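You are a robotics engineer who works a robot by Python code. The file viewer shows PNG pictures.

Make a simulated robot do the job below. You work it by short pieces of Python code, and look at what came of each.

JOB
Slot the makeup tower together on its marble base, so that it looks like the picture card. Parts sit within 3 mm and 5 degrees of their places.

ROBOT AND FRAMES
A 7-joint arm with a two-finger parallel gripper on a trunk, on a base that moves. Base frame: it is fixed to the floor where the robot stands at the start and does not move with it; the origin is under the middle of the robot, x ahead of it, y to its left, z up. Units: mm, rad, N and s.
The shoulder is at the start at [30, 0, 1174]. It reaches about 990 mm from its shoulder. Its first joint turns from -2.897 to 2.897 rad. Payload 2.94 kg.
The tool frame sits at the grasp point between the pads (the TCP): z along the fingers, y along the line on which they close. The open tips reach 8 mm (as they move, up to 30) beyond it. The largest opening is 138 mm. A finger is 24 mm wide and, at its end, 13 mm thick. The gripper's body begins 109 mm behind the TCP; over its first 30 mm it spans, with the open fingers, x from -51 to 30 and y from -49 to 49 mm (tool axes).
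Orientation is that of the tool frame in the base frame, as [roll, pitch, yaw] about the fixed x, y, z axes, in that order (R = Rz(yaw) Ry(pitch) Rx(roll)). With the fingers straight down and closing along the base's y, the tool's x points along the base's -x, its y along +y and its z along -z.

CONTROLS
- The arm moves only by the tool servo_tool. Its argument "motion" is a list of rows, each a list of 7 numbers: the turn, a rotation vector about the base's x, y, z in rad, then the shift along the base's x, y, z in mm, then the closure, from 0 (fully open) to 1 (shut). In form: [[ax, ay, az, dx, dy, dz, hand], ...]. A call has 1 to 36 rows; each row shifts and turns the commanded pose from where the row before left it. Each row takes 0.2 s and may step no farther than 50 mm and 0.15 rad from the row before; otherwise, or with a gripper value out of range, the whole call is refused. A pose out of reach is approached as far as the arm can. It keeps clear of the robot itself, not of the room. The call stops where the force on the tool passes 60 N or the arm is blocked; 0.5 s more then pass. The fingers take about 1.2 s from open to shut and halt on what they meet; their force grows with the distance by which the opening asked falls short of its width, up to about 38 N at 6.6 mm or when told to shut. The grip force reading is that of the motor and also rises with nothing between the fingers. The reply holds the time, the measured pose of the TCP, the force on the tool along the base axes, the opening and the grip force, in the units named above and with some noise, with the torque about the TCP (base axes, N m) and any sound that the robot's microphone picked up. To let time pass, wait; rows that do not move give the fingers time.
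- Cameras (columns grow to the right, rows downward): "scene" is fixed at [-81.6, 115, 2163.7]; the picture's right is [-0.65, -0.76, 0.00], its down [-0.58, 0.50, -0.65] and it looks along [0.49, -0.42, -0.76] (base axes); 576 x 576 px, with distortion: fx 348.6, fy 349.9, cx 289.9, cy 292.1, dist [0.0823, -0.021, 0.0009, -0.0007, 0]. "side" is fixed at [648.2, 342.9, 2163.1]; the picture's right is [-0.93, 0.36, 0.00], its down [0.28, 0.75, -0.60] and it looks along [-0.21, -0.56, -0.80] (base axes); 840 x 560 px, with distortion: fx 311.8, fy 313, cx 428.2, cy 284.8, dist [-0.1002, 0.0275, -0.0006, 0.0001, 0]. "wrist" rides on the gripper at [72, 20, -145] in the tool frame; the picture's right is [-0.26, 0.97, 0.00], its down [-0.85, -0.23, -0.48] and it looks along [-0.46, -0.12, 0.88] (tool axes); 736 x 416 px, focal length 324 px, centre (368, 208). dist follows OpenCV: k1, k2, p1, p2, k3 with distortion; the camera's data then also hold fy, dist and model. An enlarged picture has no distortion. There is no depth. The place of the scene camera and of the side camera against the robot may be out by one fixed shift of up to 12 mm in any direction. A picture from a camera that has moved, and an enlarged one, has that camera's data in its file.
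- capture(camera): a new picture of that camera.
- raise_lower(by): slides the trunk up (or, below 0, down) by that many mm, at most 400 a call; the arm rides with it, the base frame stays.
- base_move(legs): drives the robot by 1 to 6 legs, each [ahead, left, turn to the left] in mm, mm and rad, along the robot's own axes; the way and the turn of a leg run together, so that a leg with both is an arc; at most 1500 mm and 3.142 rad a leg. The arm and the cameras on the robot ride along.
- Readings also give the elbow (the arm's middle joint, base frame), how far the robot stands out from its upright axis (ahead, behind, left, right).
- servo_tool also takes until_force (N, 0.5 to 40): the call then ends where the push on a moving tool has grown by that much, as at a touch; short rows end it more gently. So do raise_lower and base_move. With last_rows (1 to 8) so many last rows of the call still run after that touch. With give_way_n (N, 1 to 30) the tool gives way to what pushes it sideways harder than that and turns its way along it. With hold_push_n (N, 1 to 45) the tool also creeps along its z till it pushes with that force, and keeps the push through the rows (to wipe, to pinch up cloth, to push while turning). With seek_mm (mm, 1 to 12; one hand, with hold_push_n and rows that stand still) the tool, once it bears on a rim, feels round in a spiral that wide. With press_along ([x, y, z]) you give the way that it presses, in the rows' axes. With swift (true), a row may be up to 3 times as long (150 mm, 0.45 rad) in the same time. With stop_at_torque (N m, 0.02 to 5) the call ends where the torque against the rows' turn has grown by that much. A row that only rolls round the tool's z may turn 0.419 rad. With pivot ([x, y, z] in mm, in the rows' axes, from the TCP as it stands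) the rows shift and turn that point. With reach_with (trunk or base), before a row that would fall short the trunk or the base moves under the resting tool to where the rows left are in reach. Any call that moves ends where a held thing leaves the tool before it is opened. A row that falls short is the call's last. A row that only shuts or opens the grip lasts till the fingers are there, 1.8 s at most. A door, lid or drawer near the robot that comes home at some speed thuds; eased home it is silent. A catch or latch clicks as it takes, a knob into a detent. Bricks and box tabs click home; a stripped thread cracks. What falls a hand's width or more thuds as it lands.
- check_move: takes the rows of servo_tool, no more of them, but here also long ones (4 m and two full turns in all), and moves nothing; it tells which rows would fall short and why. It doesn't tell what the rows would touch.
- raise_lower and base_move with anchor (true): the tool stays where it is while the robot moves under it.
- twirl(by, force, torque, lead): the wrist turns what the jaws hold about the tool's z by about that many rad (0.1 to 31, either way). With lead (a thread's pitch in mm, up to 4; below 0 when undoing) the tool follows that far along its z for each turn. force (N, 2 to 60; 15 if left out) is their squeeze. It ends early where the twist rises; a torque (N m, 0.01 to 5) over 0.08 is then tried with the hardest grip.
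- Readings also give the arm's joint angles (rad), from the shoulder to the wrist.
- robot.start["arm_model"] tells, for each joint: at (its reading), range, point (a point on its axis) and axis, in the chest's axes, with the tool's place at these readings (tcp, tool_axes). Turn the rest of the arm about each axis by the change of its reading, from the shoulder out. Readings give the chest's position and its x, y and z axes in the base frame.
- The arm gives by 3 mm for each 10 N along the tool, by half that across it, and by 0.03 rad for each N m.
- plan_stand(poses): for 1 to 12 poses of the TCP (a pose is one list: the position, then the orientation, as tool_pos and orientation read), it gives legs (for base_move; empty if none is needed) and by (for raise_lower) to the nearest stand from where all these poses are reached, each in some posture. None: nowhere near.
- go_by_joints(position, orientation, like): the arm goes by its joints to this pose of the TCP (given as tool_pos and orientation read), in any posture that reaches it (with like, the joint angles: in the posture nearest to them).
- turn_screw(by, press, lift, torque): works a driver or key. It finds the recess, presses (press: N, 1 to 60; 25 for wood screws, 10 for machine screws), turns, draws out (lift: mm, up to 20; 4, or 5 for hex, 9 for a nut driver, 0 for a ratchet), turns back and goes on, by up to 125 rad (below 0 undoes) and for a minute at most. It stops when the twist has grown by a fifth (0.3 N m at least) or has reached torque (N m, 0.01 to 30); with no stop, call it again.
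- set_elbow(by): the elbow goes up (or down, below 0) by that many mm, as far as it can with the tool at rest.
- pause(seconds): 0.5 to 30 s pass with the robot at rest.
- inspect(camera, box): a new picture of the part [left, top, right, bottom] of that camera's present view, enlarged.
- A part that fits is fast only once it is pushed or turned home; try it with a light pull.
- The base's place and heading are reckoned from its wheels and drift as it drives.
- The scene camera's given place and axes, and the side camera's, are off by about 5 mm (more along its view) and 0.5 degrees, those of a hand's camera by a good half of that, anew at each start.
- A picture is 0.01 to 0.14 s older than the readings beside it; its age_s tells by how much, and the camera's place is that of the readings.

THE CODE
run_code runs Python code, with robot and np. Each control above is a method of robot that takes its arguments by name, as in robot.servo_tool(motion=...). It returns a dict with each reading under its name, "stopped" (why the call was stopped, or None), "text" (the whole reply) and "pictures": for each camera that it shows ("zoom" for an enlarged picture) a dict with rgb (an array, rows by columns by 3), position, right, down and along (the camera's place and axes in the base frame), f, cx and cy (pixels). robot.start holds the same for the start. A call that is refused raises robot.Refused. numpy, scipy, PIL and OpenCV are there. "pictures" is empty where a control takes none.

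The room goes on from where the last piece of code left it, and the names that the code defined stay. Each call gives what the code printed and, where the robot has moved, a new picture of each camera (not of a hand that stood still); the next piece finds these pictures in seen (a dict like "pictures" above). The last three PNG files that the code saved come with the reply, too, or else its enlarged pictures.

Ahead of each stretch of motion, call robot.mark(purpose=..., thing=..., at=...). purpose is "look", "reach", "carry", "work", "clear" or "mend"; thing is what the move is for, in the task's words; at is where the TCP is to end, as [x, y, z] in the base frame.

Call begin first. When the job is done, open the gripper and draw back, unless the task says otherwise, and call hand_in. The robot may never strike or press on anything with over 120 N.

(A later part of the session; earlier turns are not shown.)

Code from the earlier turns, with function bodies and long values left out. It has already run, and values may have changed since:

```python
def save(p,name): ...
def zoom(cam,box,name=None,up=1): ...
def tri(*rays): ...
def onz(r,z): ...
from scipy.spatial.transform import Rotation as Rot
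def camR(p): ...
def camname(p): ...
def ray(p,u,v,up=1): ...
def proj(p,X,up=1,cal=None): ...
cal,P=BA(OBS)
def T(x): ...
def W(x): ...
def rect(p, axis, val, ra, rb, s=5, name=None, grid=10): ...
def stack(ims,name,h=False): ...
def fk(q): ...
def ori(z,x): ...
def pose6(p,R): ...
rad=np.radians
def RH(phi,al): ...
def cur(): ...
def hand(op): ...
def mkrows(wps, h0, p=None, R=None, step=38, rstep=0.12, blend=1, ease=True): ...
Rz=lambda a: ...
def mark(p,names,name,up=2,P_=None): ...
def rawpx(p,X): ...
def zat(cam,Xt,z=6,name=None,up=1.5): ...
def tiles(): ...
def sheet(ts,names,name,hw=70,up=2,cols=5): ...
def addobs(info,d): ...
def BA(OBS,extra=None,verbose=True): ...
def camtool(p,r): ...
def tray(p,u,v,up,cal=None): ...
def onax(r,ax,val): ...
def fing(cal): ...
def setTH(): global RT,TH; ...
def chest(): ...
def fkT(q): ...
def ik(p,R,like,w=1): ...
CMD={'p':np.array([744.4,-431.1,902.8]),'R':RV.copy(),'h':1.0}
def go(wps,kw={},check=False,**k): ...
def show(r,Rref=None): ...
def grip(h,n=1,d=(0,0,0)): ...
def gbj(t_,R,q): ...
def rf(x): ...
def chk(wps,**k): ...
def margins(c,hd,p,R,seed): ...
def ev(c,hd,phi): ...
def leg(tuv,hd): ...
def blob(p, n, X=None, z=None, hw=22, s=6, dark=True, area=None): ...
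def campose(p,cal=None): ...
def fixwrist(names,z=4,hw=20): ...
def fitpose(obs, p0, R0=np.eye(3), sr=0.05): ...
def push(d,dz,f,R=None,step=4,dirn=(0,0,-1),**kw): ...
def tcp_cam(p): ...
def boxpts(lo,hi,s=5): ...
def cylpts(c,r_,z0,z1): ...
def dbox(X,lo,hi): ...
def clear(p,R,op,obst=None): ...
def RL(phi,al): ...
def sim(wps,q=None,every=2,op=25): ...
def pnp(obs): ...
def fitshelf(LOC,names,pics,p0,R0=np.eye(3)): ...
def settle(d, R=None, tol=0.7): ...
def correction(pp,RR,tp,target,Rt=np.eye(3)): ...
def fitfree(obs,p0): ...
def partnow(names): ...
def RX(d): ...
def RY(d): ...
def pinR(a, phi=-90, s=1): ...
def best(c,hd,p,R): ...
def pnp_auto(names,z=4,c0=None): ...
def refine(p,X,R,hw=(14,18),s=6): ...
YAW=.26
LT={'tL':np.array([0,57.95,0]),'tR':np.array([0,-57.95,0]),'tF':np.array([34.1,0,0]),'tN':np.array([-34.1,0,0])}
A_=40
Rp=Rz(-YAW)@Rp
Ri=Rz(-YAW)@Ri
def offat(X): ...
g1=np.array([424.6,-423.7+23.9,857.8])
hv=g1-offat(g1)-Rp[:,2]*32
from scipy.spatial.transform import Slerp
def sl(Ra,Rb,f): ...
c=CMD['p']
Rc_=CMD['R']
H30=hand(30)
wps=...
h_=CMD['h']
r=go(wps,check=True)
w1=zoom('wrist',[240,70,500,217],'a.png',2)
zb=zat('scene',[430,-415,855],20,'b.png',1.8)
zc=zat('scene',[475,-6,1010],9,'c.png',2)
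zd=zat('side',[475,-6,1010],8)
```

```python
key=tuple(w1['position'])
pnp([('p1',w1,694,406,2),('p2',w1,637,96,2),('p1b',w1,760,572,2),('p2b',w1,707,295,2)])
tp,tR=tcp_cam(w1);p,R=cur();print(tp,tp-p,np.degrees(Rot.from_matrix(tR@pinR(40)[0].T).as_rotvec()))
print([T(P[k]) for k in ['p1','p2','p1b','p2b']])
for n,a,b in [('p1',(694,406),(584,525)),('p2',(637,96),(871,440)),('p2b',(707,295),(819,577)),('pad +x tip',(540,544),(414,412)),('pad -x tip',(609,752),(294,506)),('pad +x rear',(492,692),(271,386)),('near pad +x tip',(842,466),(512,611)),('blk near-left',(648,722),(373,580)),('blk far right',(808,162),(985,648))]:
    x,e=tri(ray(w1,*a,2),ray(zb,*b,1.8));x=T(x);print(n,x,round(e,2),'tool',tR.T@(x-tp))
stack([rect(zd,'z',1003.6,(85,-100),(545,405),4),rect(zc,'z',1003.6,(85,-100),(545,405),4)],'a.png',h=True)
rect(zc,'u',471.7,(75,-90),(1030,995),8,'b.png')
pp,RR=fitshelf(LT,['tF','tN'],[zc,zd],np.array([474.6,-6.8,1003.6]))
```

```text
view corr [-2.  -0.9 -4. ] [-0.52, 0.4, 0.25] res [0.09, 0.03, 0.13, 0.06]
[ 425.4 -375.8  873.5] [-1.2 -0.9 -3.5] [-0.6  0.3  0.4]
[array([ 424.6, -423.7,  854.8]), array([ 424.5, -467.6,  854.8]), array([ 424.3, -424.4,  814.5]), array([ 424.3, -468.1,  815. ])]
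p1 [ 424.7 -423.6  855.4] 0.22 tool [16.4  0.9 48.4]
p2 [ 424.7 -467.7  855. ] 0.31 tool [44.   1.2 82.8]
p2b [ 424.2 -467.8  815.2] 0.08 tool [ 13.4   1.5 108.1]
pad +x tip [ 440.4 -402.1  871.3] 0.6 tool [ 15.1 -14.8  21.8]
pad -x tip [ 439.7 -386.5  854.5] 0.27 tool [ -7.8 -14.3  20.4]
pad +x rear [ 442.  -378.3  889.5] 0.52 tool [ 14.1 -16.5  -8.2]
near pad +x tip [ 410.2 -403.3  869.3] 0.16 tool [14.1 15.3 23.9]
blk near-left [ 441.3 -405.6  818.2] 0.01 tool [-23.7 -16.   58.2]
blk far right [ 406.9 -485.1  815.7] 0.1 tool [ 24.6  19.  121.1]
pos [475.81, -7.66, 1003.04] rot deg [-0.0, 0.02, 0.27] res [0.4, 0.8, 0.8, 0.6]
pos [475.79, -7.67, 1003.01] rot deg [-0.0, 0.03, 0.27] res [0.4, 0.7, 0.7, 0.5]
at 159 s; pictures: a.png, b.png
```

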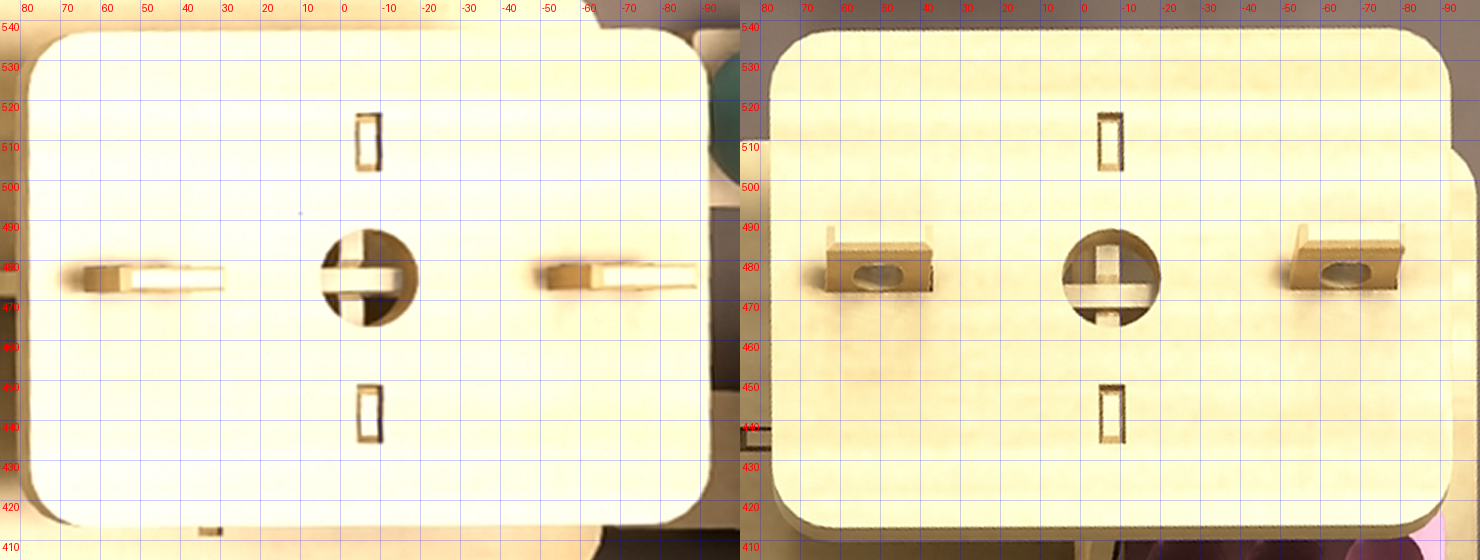

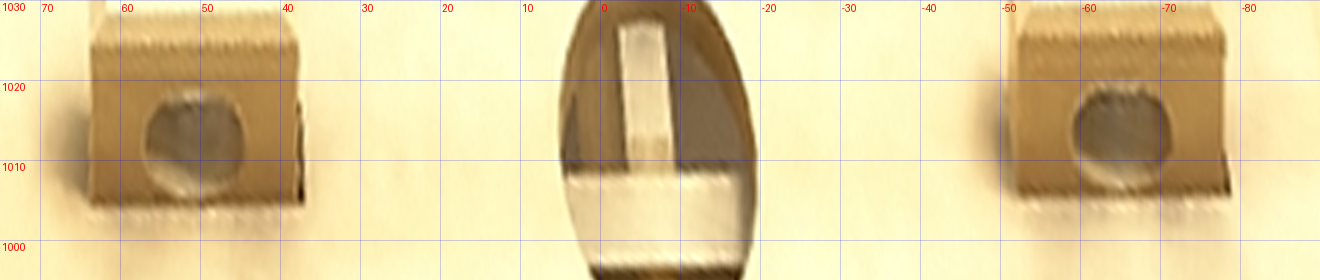

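```python
Sc=np.array([475.8,-7.6,1003.0]);EL=np.array([475.4,50.7,1010.3]);ER=np.array([476.1,-65.2,1010.3])
p_0=cur()[0];d=np.array([-.7,-26.4,-20.8])
r=go([(CMD['p']+d,CMD['R'],hand(24),14)],check=True)
print('moved',cur()[0]-p_0,'wanted',d)
w1=zoom('wrist',[240,90,500,237],'a.png',2)
zb=zat('scene',[430,-430,850],20,'b.png',1.8)
```

```text
t=159.9 stop=None p=[ 423.2 -404.5  855.5] F=[-0.1 -0.4  0. ] M=[-0.01, 0.03, 0.02] open=25.4 ff=0.0 q=[-0.951, -0.822, -2.117, 2.255, -1.506, 1.574, -0.323] dR(deg)=[-0.19, -0.09, 0.46]
   meas-cmd [-2.   0.2 -1.2]
moved [ -3.4 -29.6 -21.5] wanted [ -0.7 -26.4 -20.8]
2.83 times; it has an f, cx and cy of its own (416, 736, 3)
at 160 s; pictures: scene, wrist, side, a.png, b.png
```

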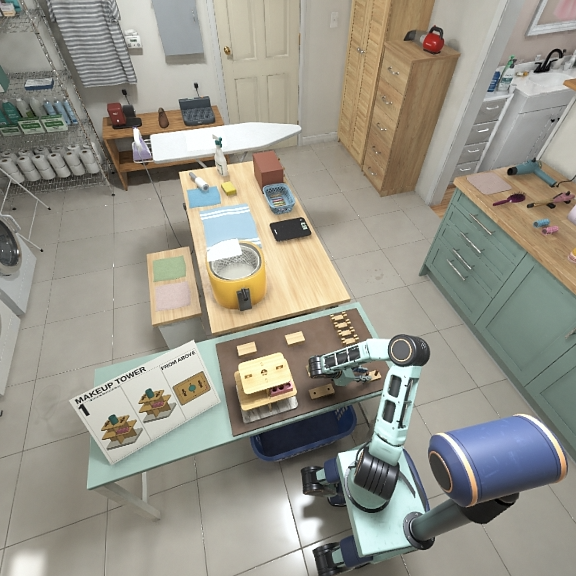

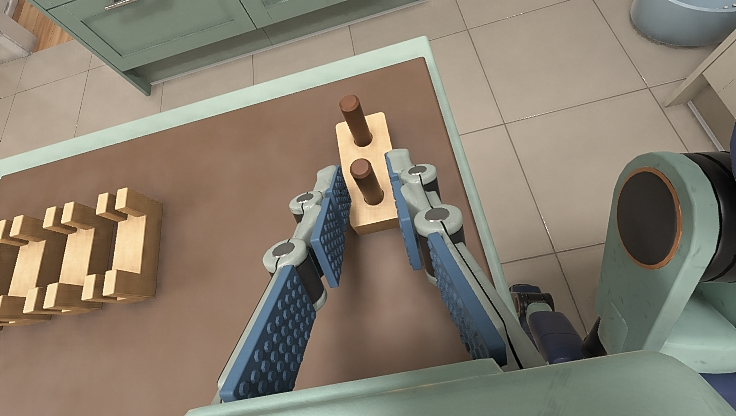

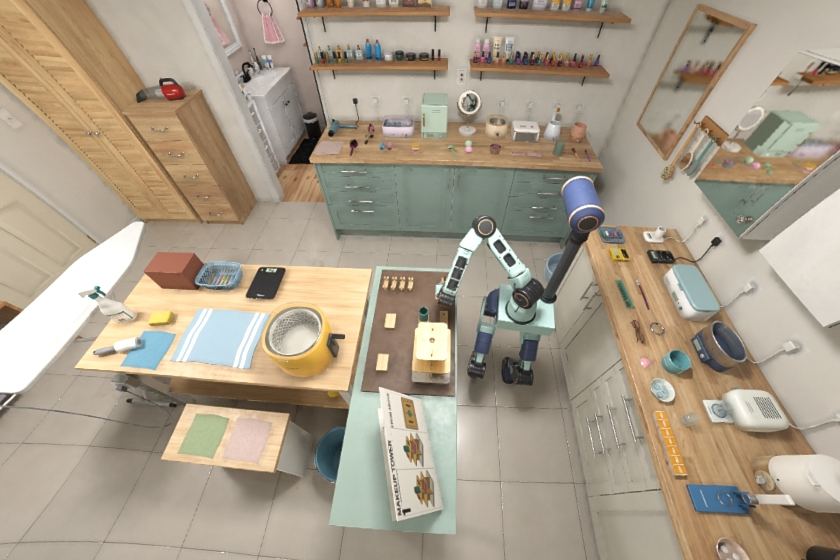

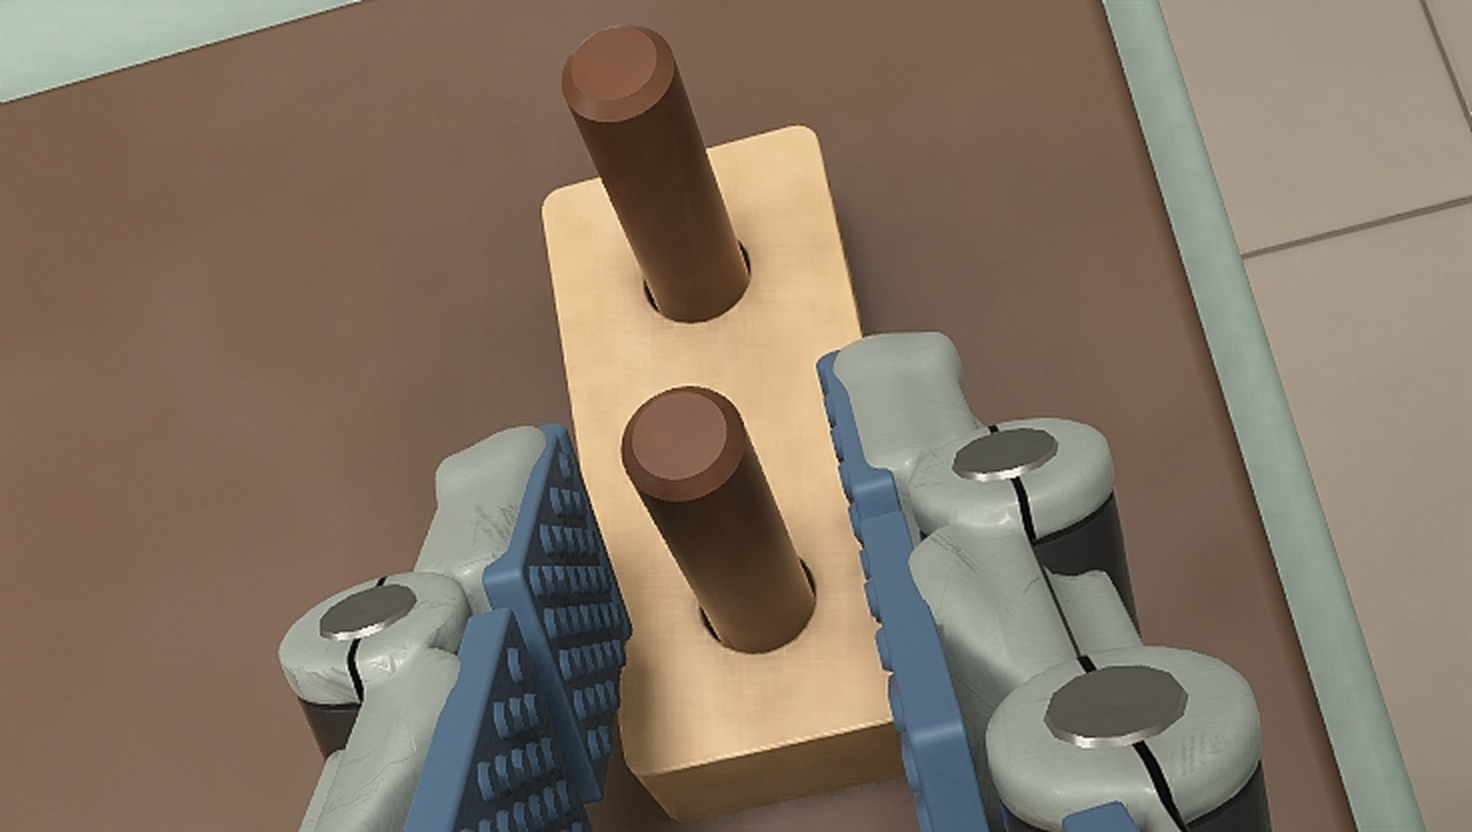

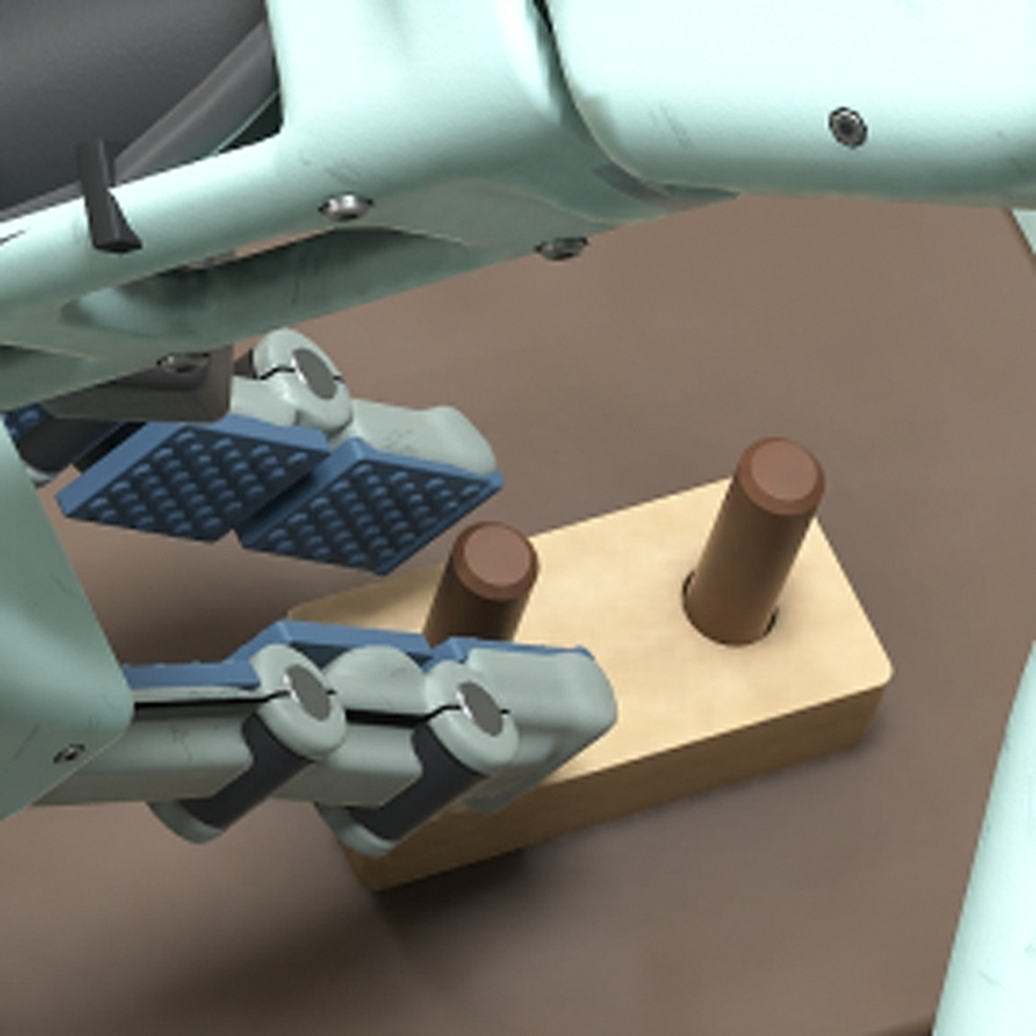

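```python
pnp([('p1',w1,679,435,2),('p2',w1,614,62,2),('p1b',w1,758,599,2),('p2b',w1,697,275,2)])
tp,tR=tcp_cam(w1);p,R=cur();print(tp,tp-p,np.degrees(Rot.from_matrix(tR@pinR(40)[0].T).as_rotvec()))
for n,a,b in [('p1',(679,435),(496,555)),('p2',(614,62),(782,470)),('pad +x tip',(564,426),(502,483)),('pad -x tip',(632,634),(383,576)),('near pad +x tip',(816,361),(586,648))]:
    x,e=tri(ray(w1,*a,2),ray(zb,*b,1.8));x=T(x);print(n,x,round(e,2),'tool',tR.T@(x-tp))
```

```text
view corr [ 0.3  1.4 -3.4] [-0.43, 0.39, 0.05] res [0.09, 0.05, 0.08, 0.06]
[ 423.8 -404.5  852.8] [ 0.7 -0.1 -2.7] [-0.6  0.2  0.4]
p1 [ 424.6 -423.6  855.6] 0.23 tool [14.2 -0.7 13. ]
p2 [ 424.7 -467.6  855.1] 0.32 tool [41.8 -0.5 47.3]
pad +x tip [ 436.4 -431.   850.1] 0.53 tool [ 14.8 -12.5  22.3]
pad -x tip [ 435.9 -415.7  832.5] 0.22 tool [ -8.5 -12.1  21.6]
near pad +x tip [ 411.3 -432.4  847.7] 0.21 tool [13.7 12.7 24.8]
at 160 s; pictures: none, as the robot has not moved
```

```python
p_0=cur()[0];want=p_0+[.7,2.6,.5]
r=go([(CMD['p']+[.3,2.6,.3],CMD['R'],hand(18))],ease=False)
e=want-cur()[0];print('left over',e)
if abs(e[1])<.8 and abs(e[0])<1.3 and abs(e[2])<1.5:
    r=grip(1,1)
w1=zoom('wrist',[240,90,500,237],'a.png',2)
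zb=zat('scene',[430,-430,850],20,'b.png',1.8)
```

```text
t=160.5 stop=None p=[ 424.3 -400.8  857.2] F=[-0.  -1.2  0.6] M=[0.04, -0.0, 0.04] open=18.1 ff=0.0 q=[-0.958, -0.822, -2.114, 2.251, -1.499, 1.578, -0.323] dR(deg)=[-0.19, -0.09, 0.46]
   meas-cmd [-1.2  1.2  0.2]
left over [-0.4 -1.1 -1.2]
2.83 times; it has an f, cx and cy of its own (416, 736, 3)
at 161 s; pictures: scene, wrist, side, a.png, b.png
```

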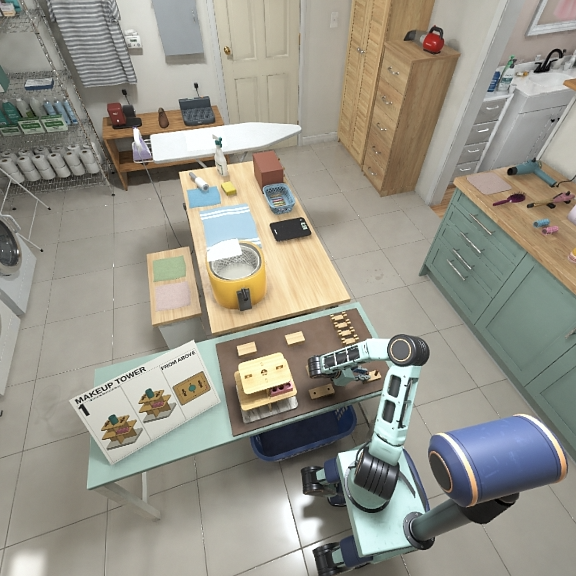

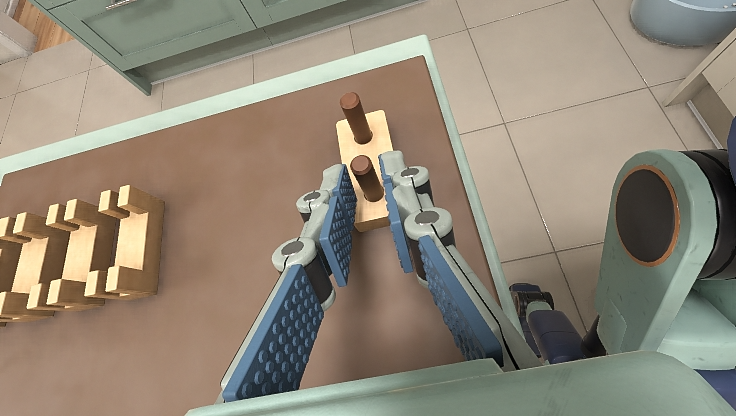

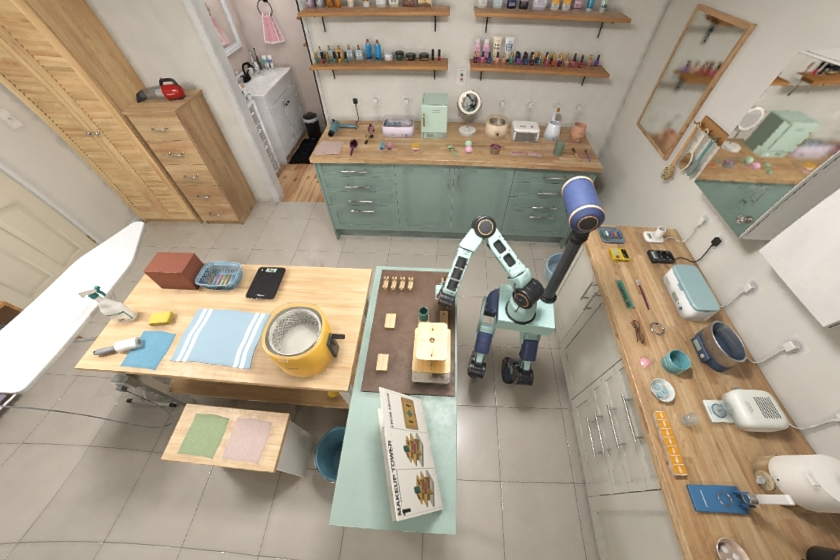

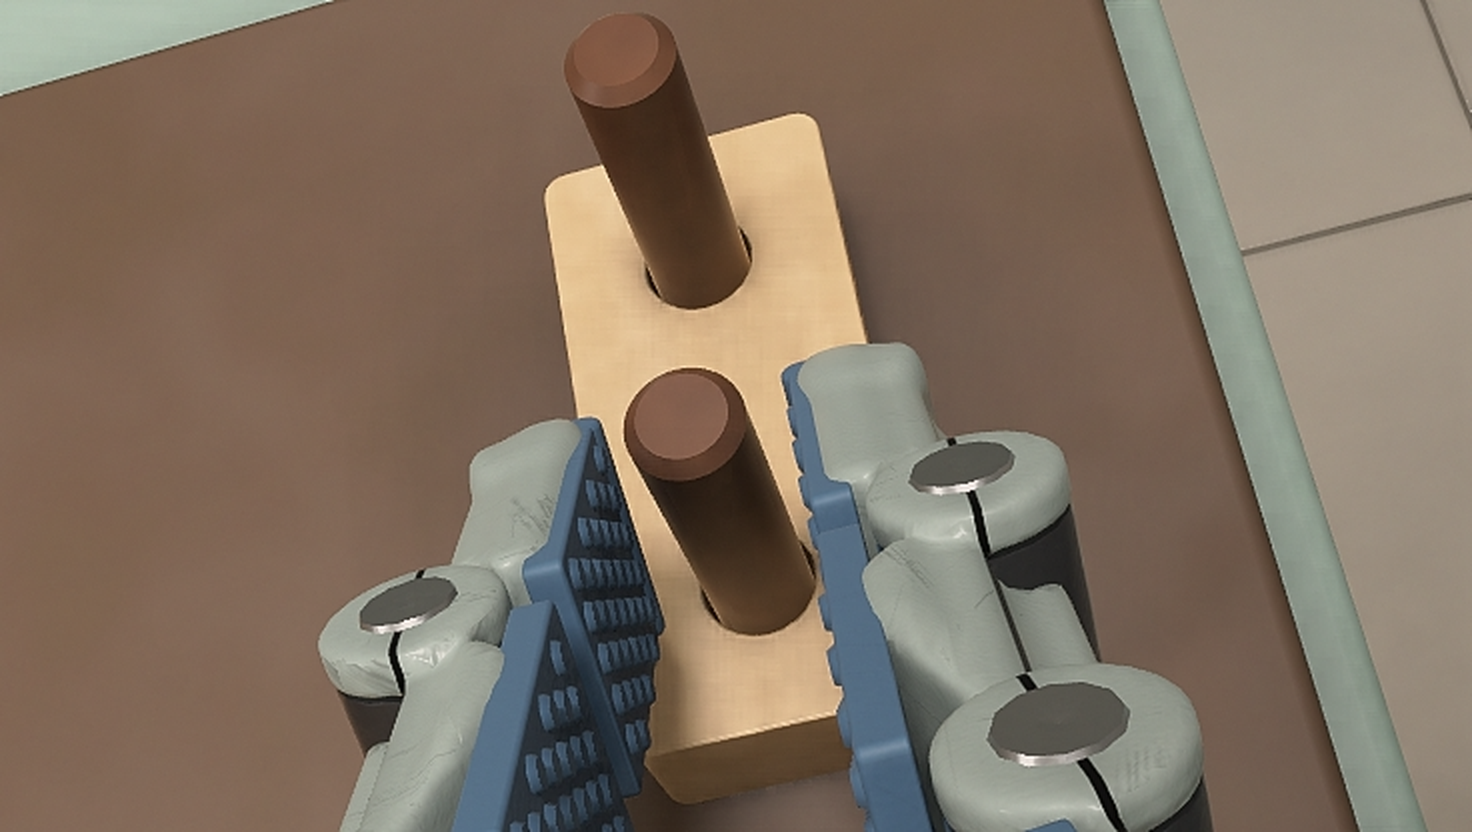

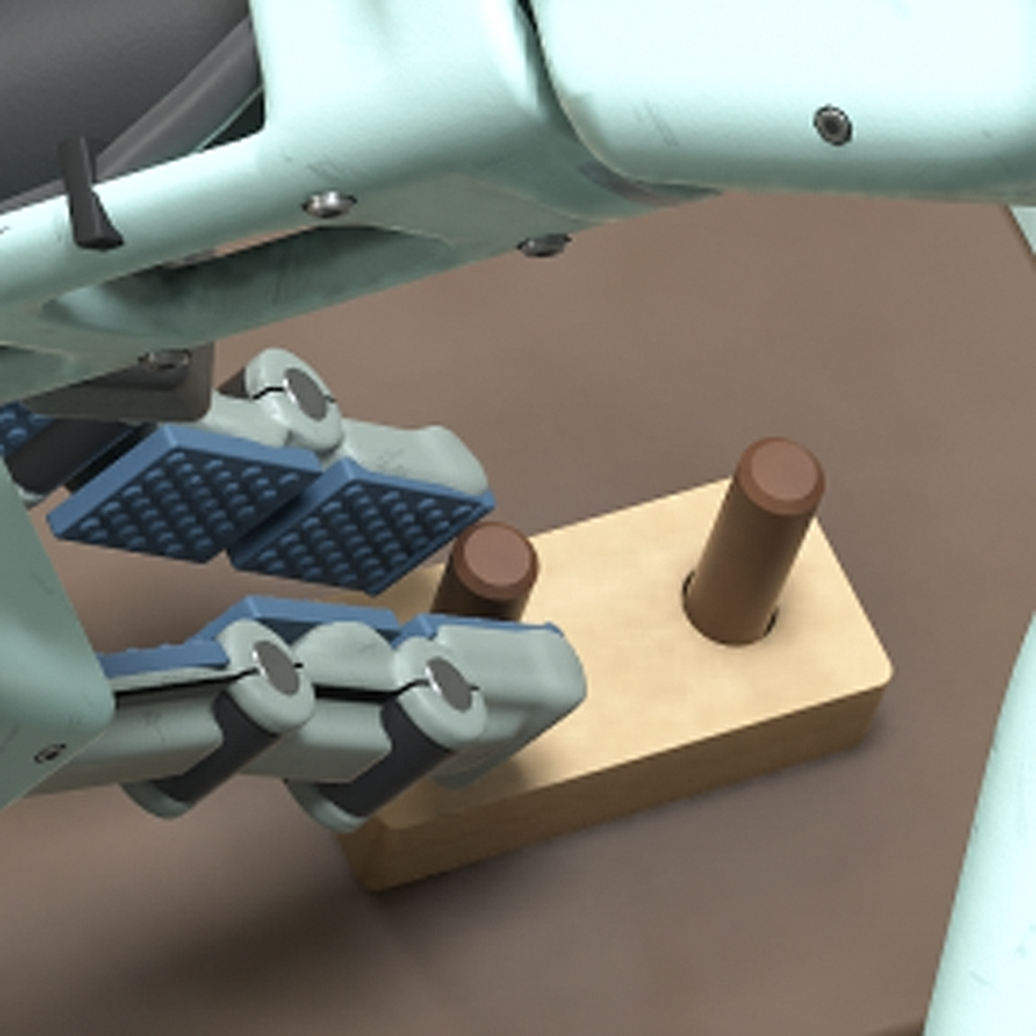

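```python
pnp([('p1',w1,681,415,2),('p2',w1,617,48,2),('p1b',w1,758,581,2),('p2b',w1,698,262,2)])
tp,tR=tcp_cam(w1);p,R=cur();print(tp,tp-p,np.degrees(Rot.from_matrix(tR@pinR(40)[0].T).as_rotvec()))
for n,a,b in [('p1',(681,415),(496,555)),('pad +x tip',(598,419),(495,501)),('pad -x tip',(664,627),(375,595)),('near pad +x tip',(781,373),(556,624))]:
    x,e=tri(ray(w1,*a,2),ray(zb,*b,1.8));x=T(x);print(n,x,round(e,2),'tool',tR.T@(x-tp))
```

```text
view corr [-0.3  1.7 -3. ] [-0.55, 0.56, 0.12] res [0.07, 0.07, 0.09, 0.09]
[ 424.1 -401.7  854.1] [-0.2 -0.9 -3.1] [-0.6  0.3  0.4]
p1 [ 424.6 -423.6  855.5] 0.24 tool [14.9 -0.3 16. ]
pad +x tip [ 433.5 -428.2  851.5] 0.72 tool [14.8 -9.2 22.1]
pad -x tip [ 432.7 -412.6  834.5] 0.27 tool [-8.2 -8.7 20.8]
near pad +x tip [ 415.2 -429.4  849. ] 0.32 tool [13.6  9.1 24.6]
at 161 s; pictures: none, as the robot has not moved
```

```python
r=grip(1,1)
w1=zoom('wrist',[240,90,500,237],'a.png',2)
zb=zat('scene',[430,-430,850],20,'b.png',1.8)
pg,Rg=cur();offg=np.array([0,-.3,1.8])
pin_top=Rg.T@(np.array([424.6,-423.6,855.4])-(pg+offg));print(pin_top)
PL=57
def ins(E,gap,R=Ri):
    # reading-frame TCP with the pin's tip gap mm short of the tab's face
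    return E-offat(E)-[3+gap+PL,0,0]-R@pin_top
c=CMD['p'];hv=ins(EL,10)+[0,0,7];print(hv)
wps=[(c+[0,0,26],CMD['R'],1,14),(c+[-2,10,80],sl(Rp,Ri,.05),1),(np.array([412,-300,1020.]),sl(Rp,Ri,.33),1),(np.array([400,-140,1078.]),sl(Rp,Ri,.7),1),(hv+[-4,-25,25],Ri,1),(hv,Ri,1,18)]
chk(wps);q=sim(wps,op=12)
```

```text
t=161.5 stop=None p=[ 424.3 -400.8  857.3] F=[ 0.1  0.  -0.3] M=[0.01, 0.01, -0.03] open=12.2 ff=38.2 q=[-0.958, -0.822, -2.114, 2.251, -1.499, 1.578, -0.323] dR(deg)=[-0.19, -0.09, 0.46]
   mean force : [-0.03, 0.14, -0.12]
2.83 times; it has an f, cx and cy of its own (416, 736, 3)
[11.6 -0.2 19.6]
[ 405.2   47.7 1038.9]
23 every row is in reach
0 [ 425.5 -402.   863.9] [-0.95, -0.81, -2.1, 2.24, -1.48, 1.58, -0.34] 0.0 pblock (20.8, 'tip')
2 [ 424.6 -397.7  906.4] [-0.87, -0.7, -1.99, 2.24, -1.38, 1.57, -0.41] 0.0 pin2 (54.2, 'tip')
4 [ 420.7 -370.   956.8] [-0.71, -0.57, -1.78, 2.19, -1.19, 1.53, -0.41] 0.0 pin2 (108.9, 'tip')
6 [ 416.1 -332.6  990.6] [-0.55, -0.5, -1.56, 2.16, -1.02, 1.49, -0.32] 0.0 top (138.3, 'box')
8 [ 411.5 -293.7 1022.3] [-0.39, -0.49, -1.32, 2.12, -0.9, 1.48, -0.18] 0.0 top (141.2, 'box')
10 [ 407.8 -244.4 1040.1] [-0.32, -0.5, -1.15, 2.12, -0.82, 1.44, 0.04] 0.0 top (126.9, 'fing')
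12 [ 404.1 -195.2 1058. ] [-0.26, -0.51, -0.99, 2.12, -0.77, 1.38, 0.29] 0.0 top (88.5, 'fing')
14 [ 400.4 -145.9 1075.8] [-0.22, -0.5, -0.85, 2.14, -0.75, 1.3, 0.56] 0.0 top (55.3, 'tip')
16 [ 400.4  -85.7 1073.3] [-0.22, -0.42, -0.75, 2.18, -0.77, 1.15, 0.88] 0.0 top (38.2, 'tip')
18 [ 400.8  -23.9 1067.9] [-0.21, -0.29, -0.65, 2.2, -0.84, 1.0, 1.26] 0.0 top (33.0, 'tip')
20 [ 402.1   28.9 1057.7] [-0.22, -0.15, -0.59, 2.19, -0.91, 0.91, 1.58] 0.0 top (24.6, 'tip')
22 [ 405.2   47.7 1038.9] [-0.22, -0.06, -0.6, 2.18, -0.9, 0.84, 1.61] 0.0 top (6.0, 'tip')
at 162 s; pictures: scene, wrist, side, a.png, b.png
```

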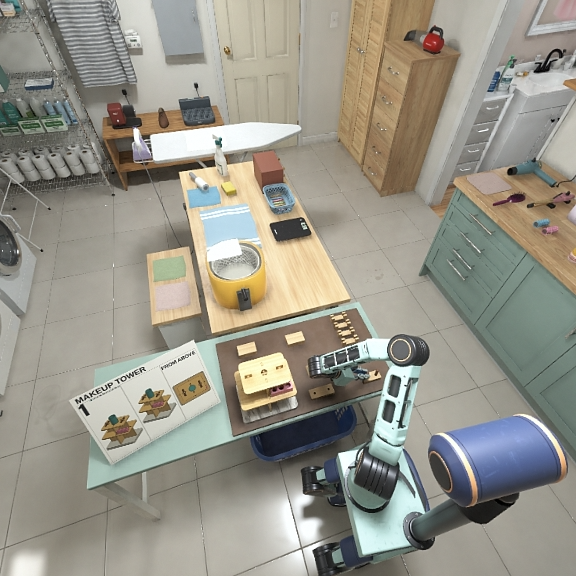

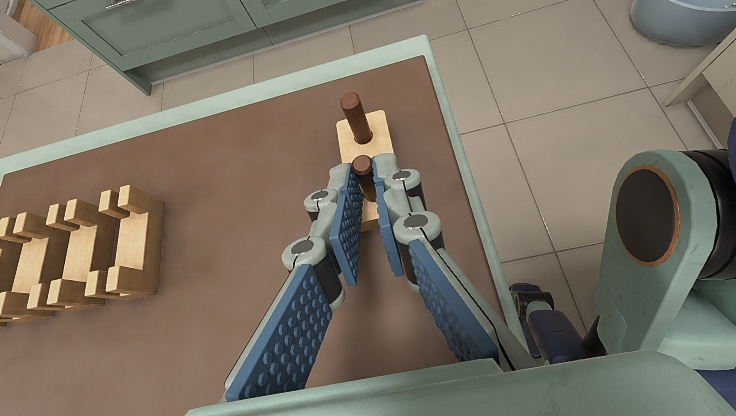

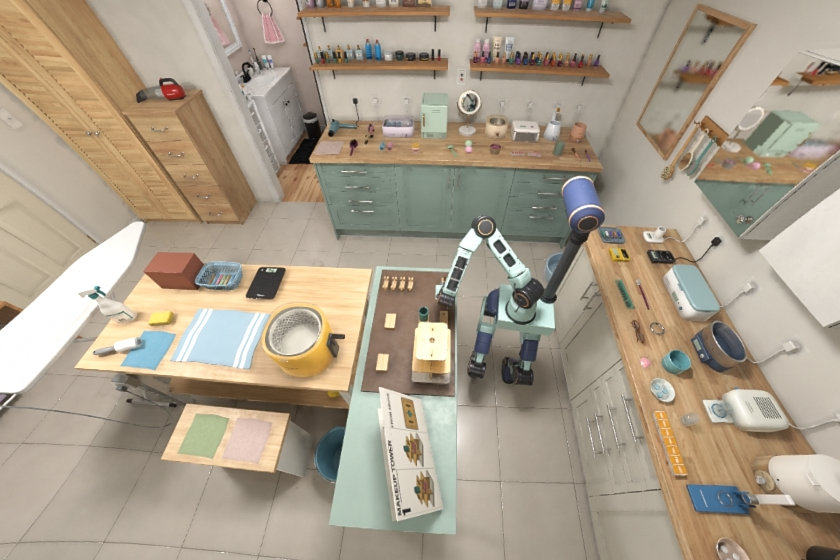

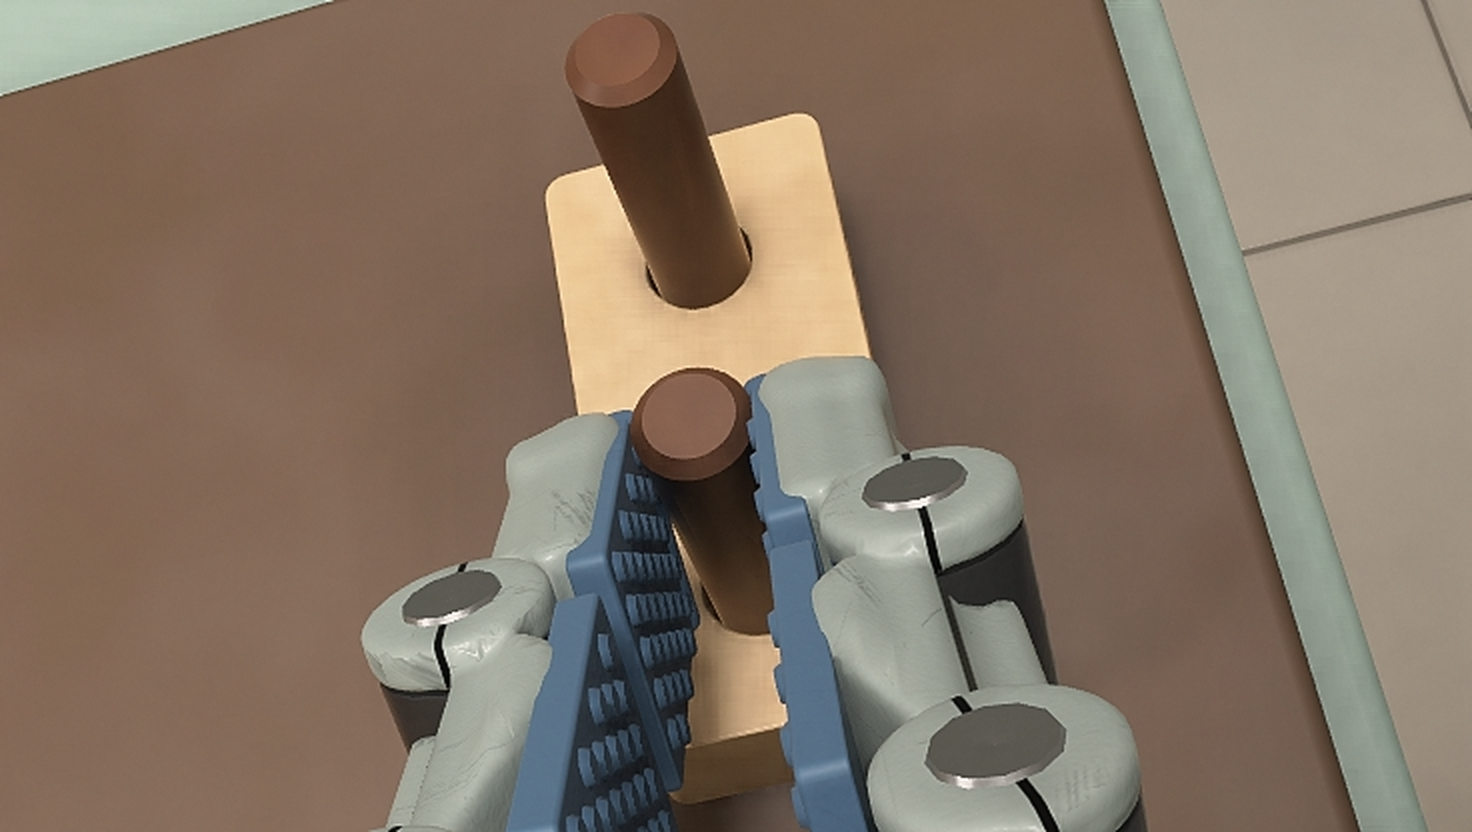

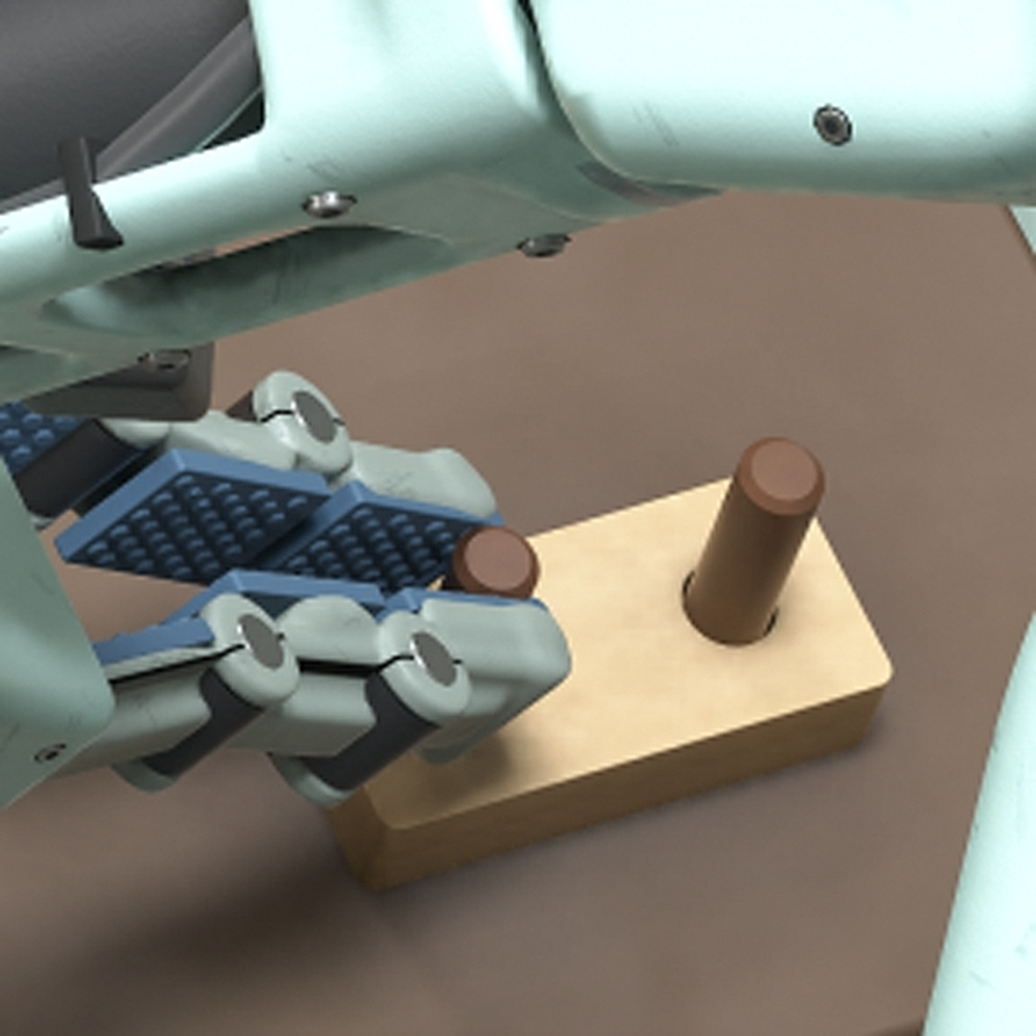

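```python
robot.mark(purpose="carry",thing="first pin",at=[float(a) for a in W(ins(EL,-31))])
r=go(wps,check=True)
w1=zoom('wrist',[240,110,500,257],'a.png',2)
zb=zat('scene',[450,51,1015],14,'b.png',1.8)
za=zat('side',[450,51,1015],16,'c.png',1.5)
```

```text
t=166.5 stop=None p=[ 406.6   48.1 1037.3] F=[-0.7  0.4 -0.2] M=[-0.02, 0.0, 0.0] open=12.2 ff=37.9 q=[-0.127, -0.042, -0.518, 2.168, -0.883, 0.841, 1.604] dR(deg)=[-0.29, 0.12, -0.27]
   meas-cmd [ 1.4  0.4 -1.6]
2.83 times; it has an f, cx and cy of its own (416, 736, 3)
at 167 s; pictures: scene, wrist, side, a.png, b.png, c.png
```

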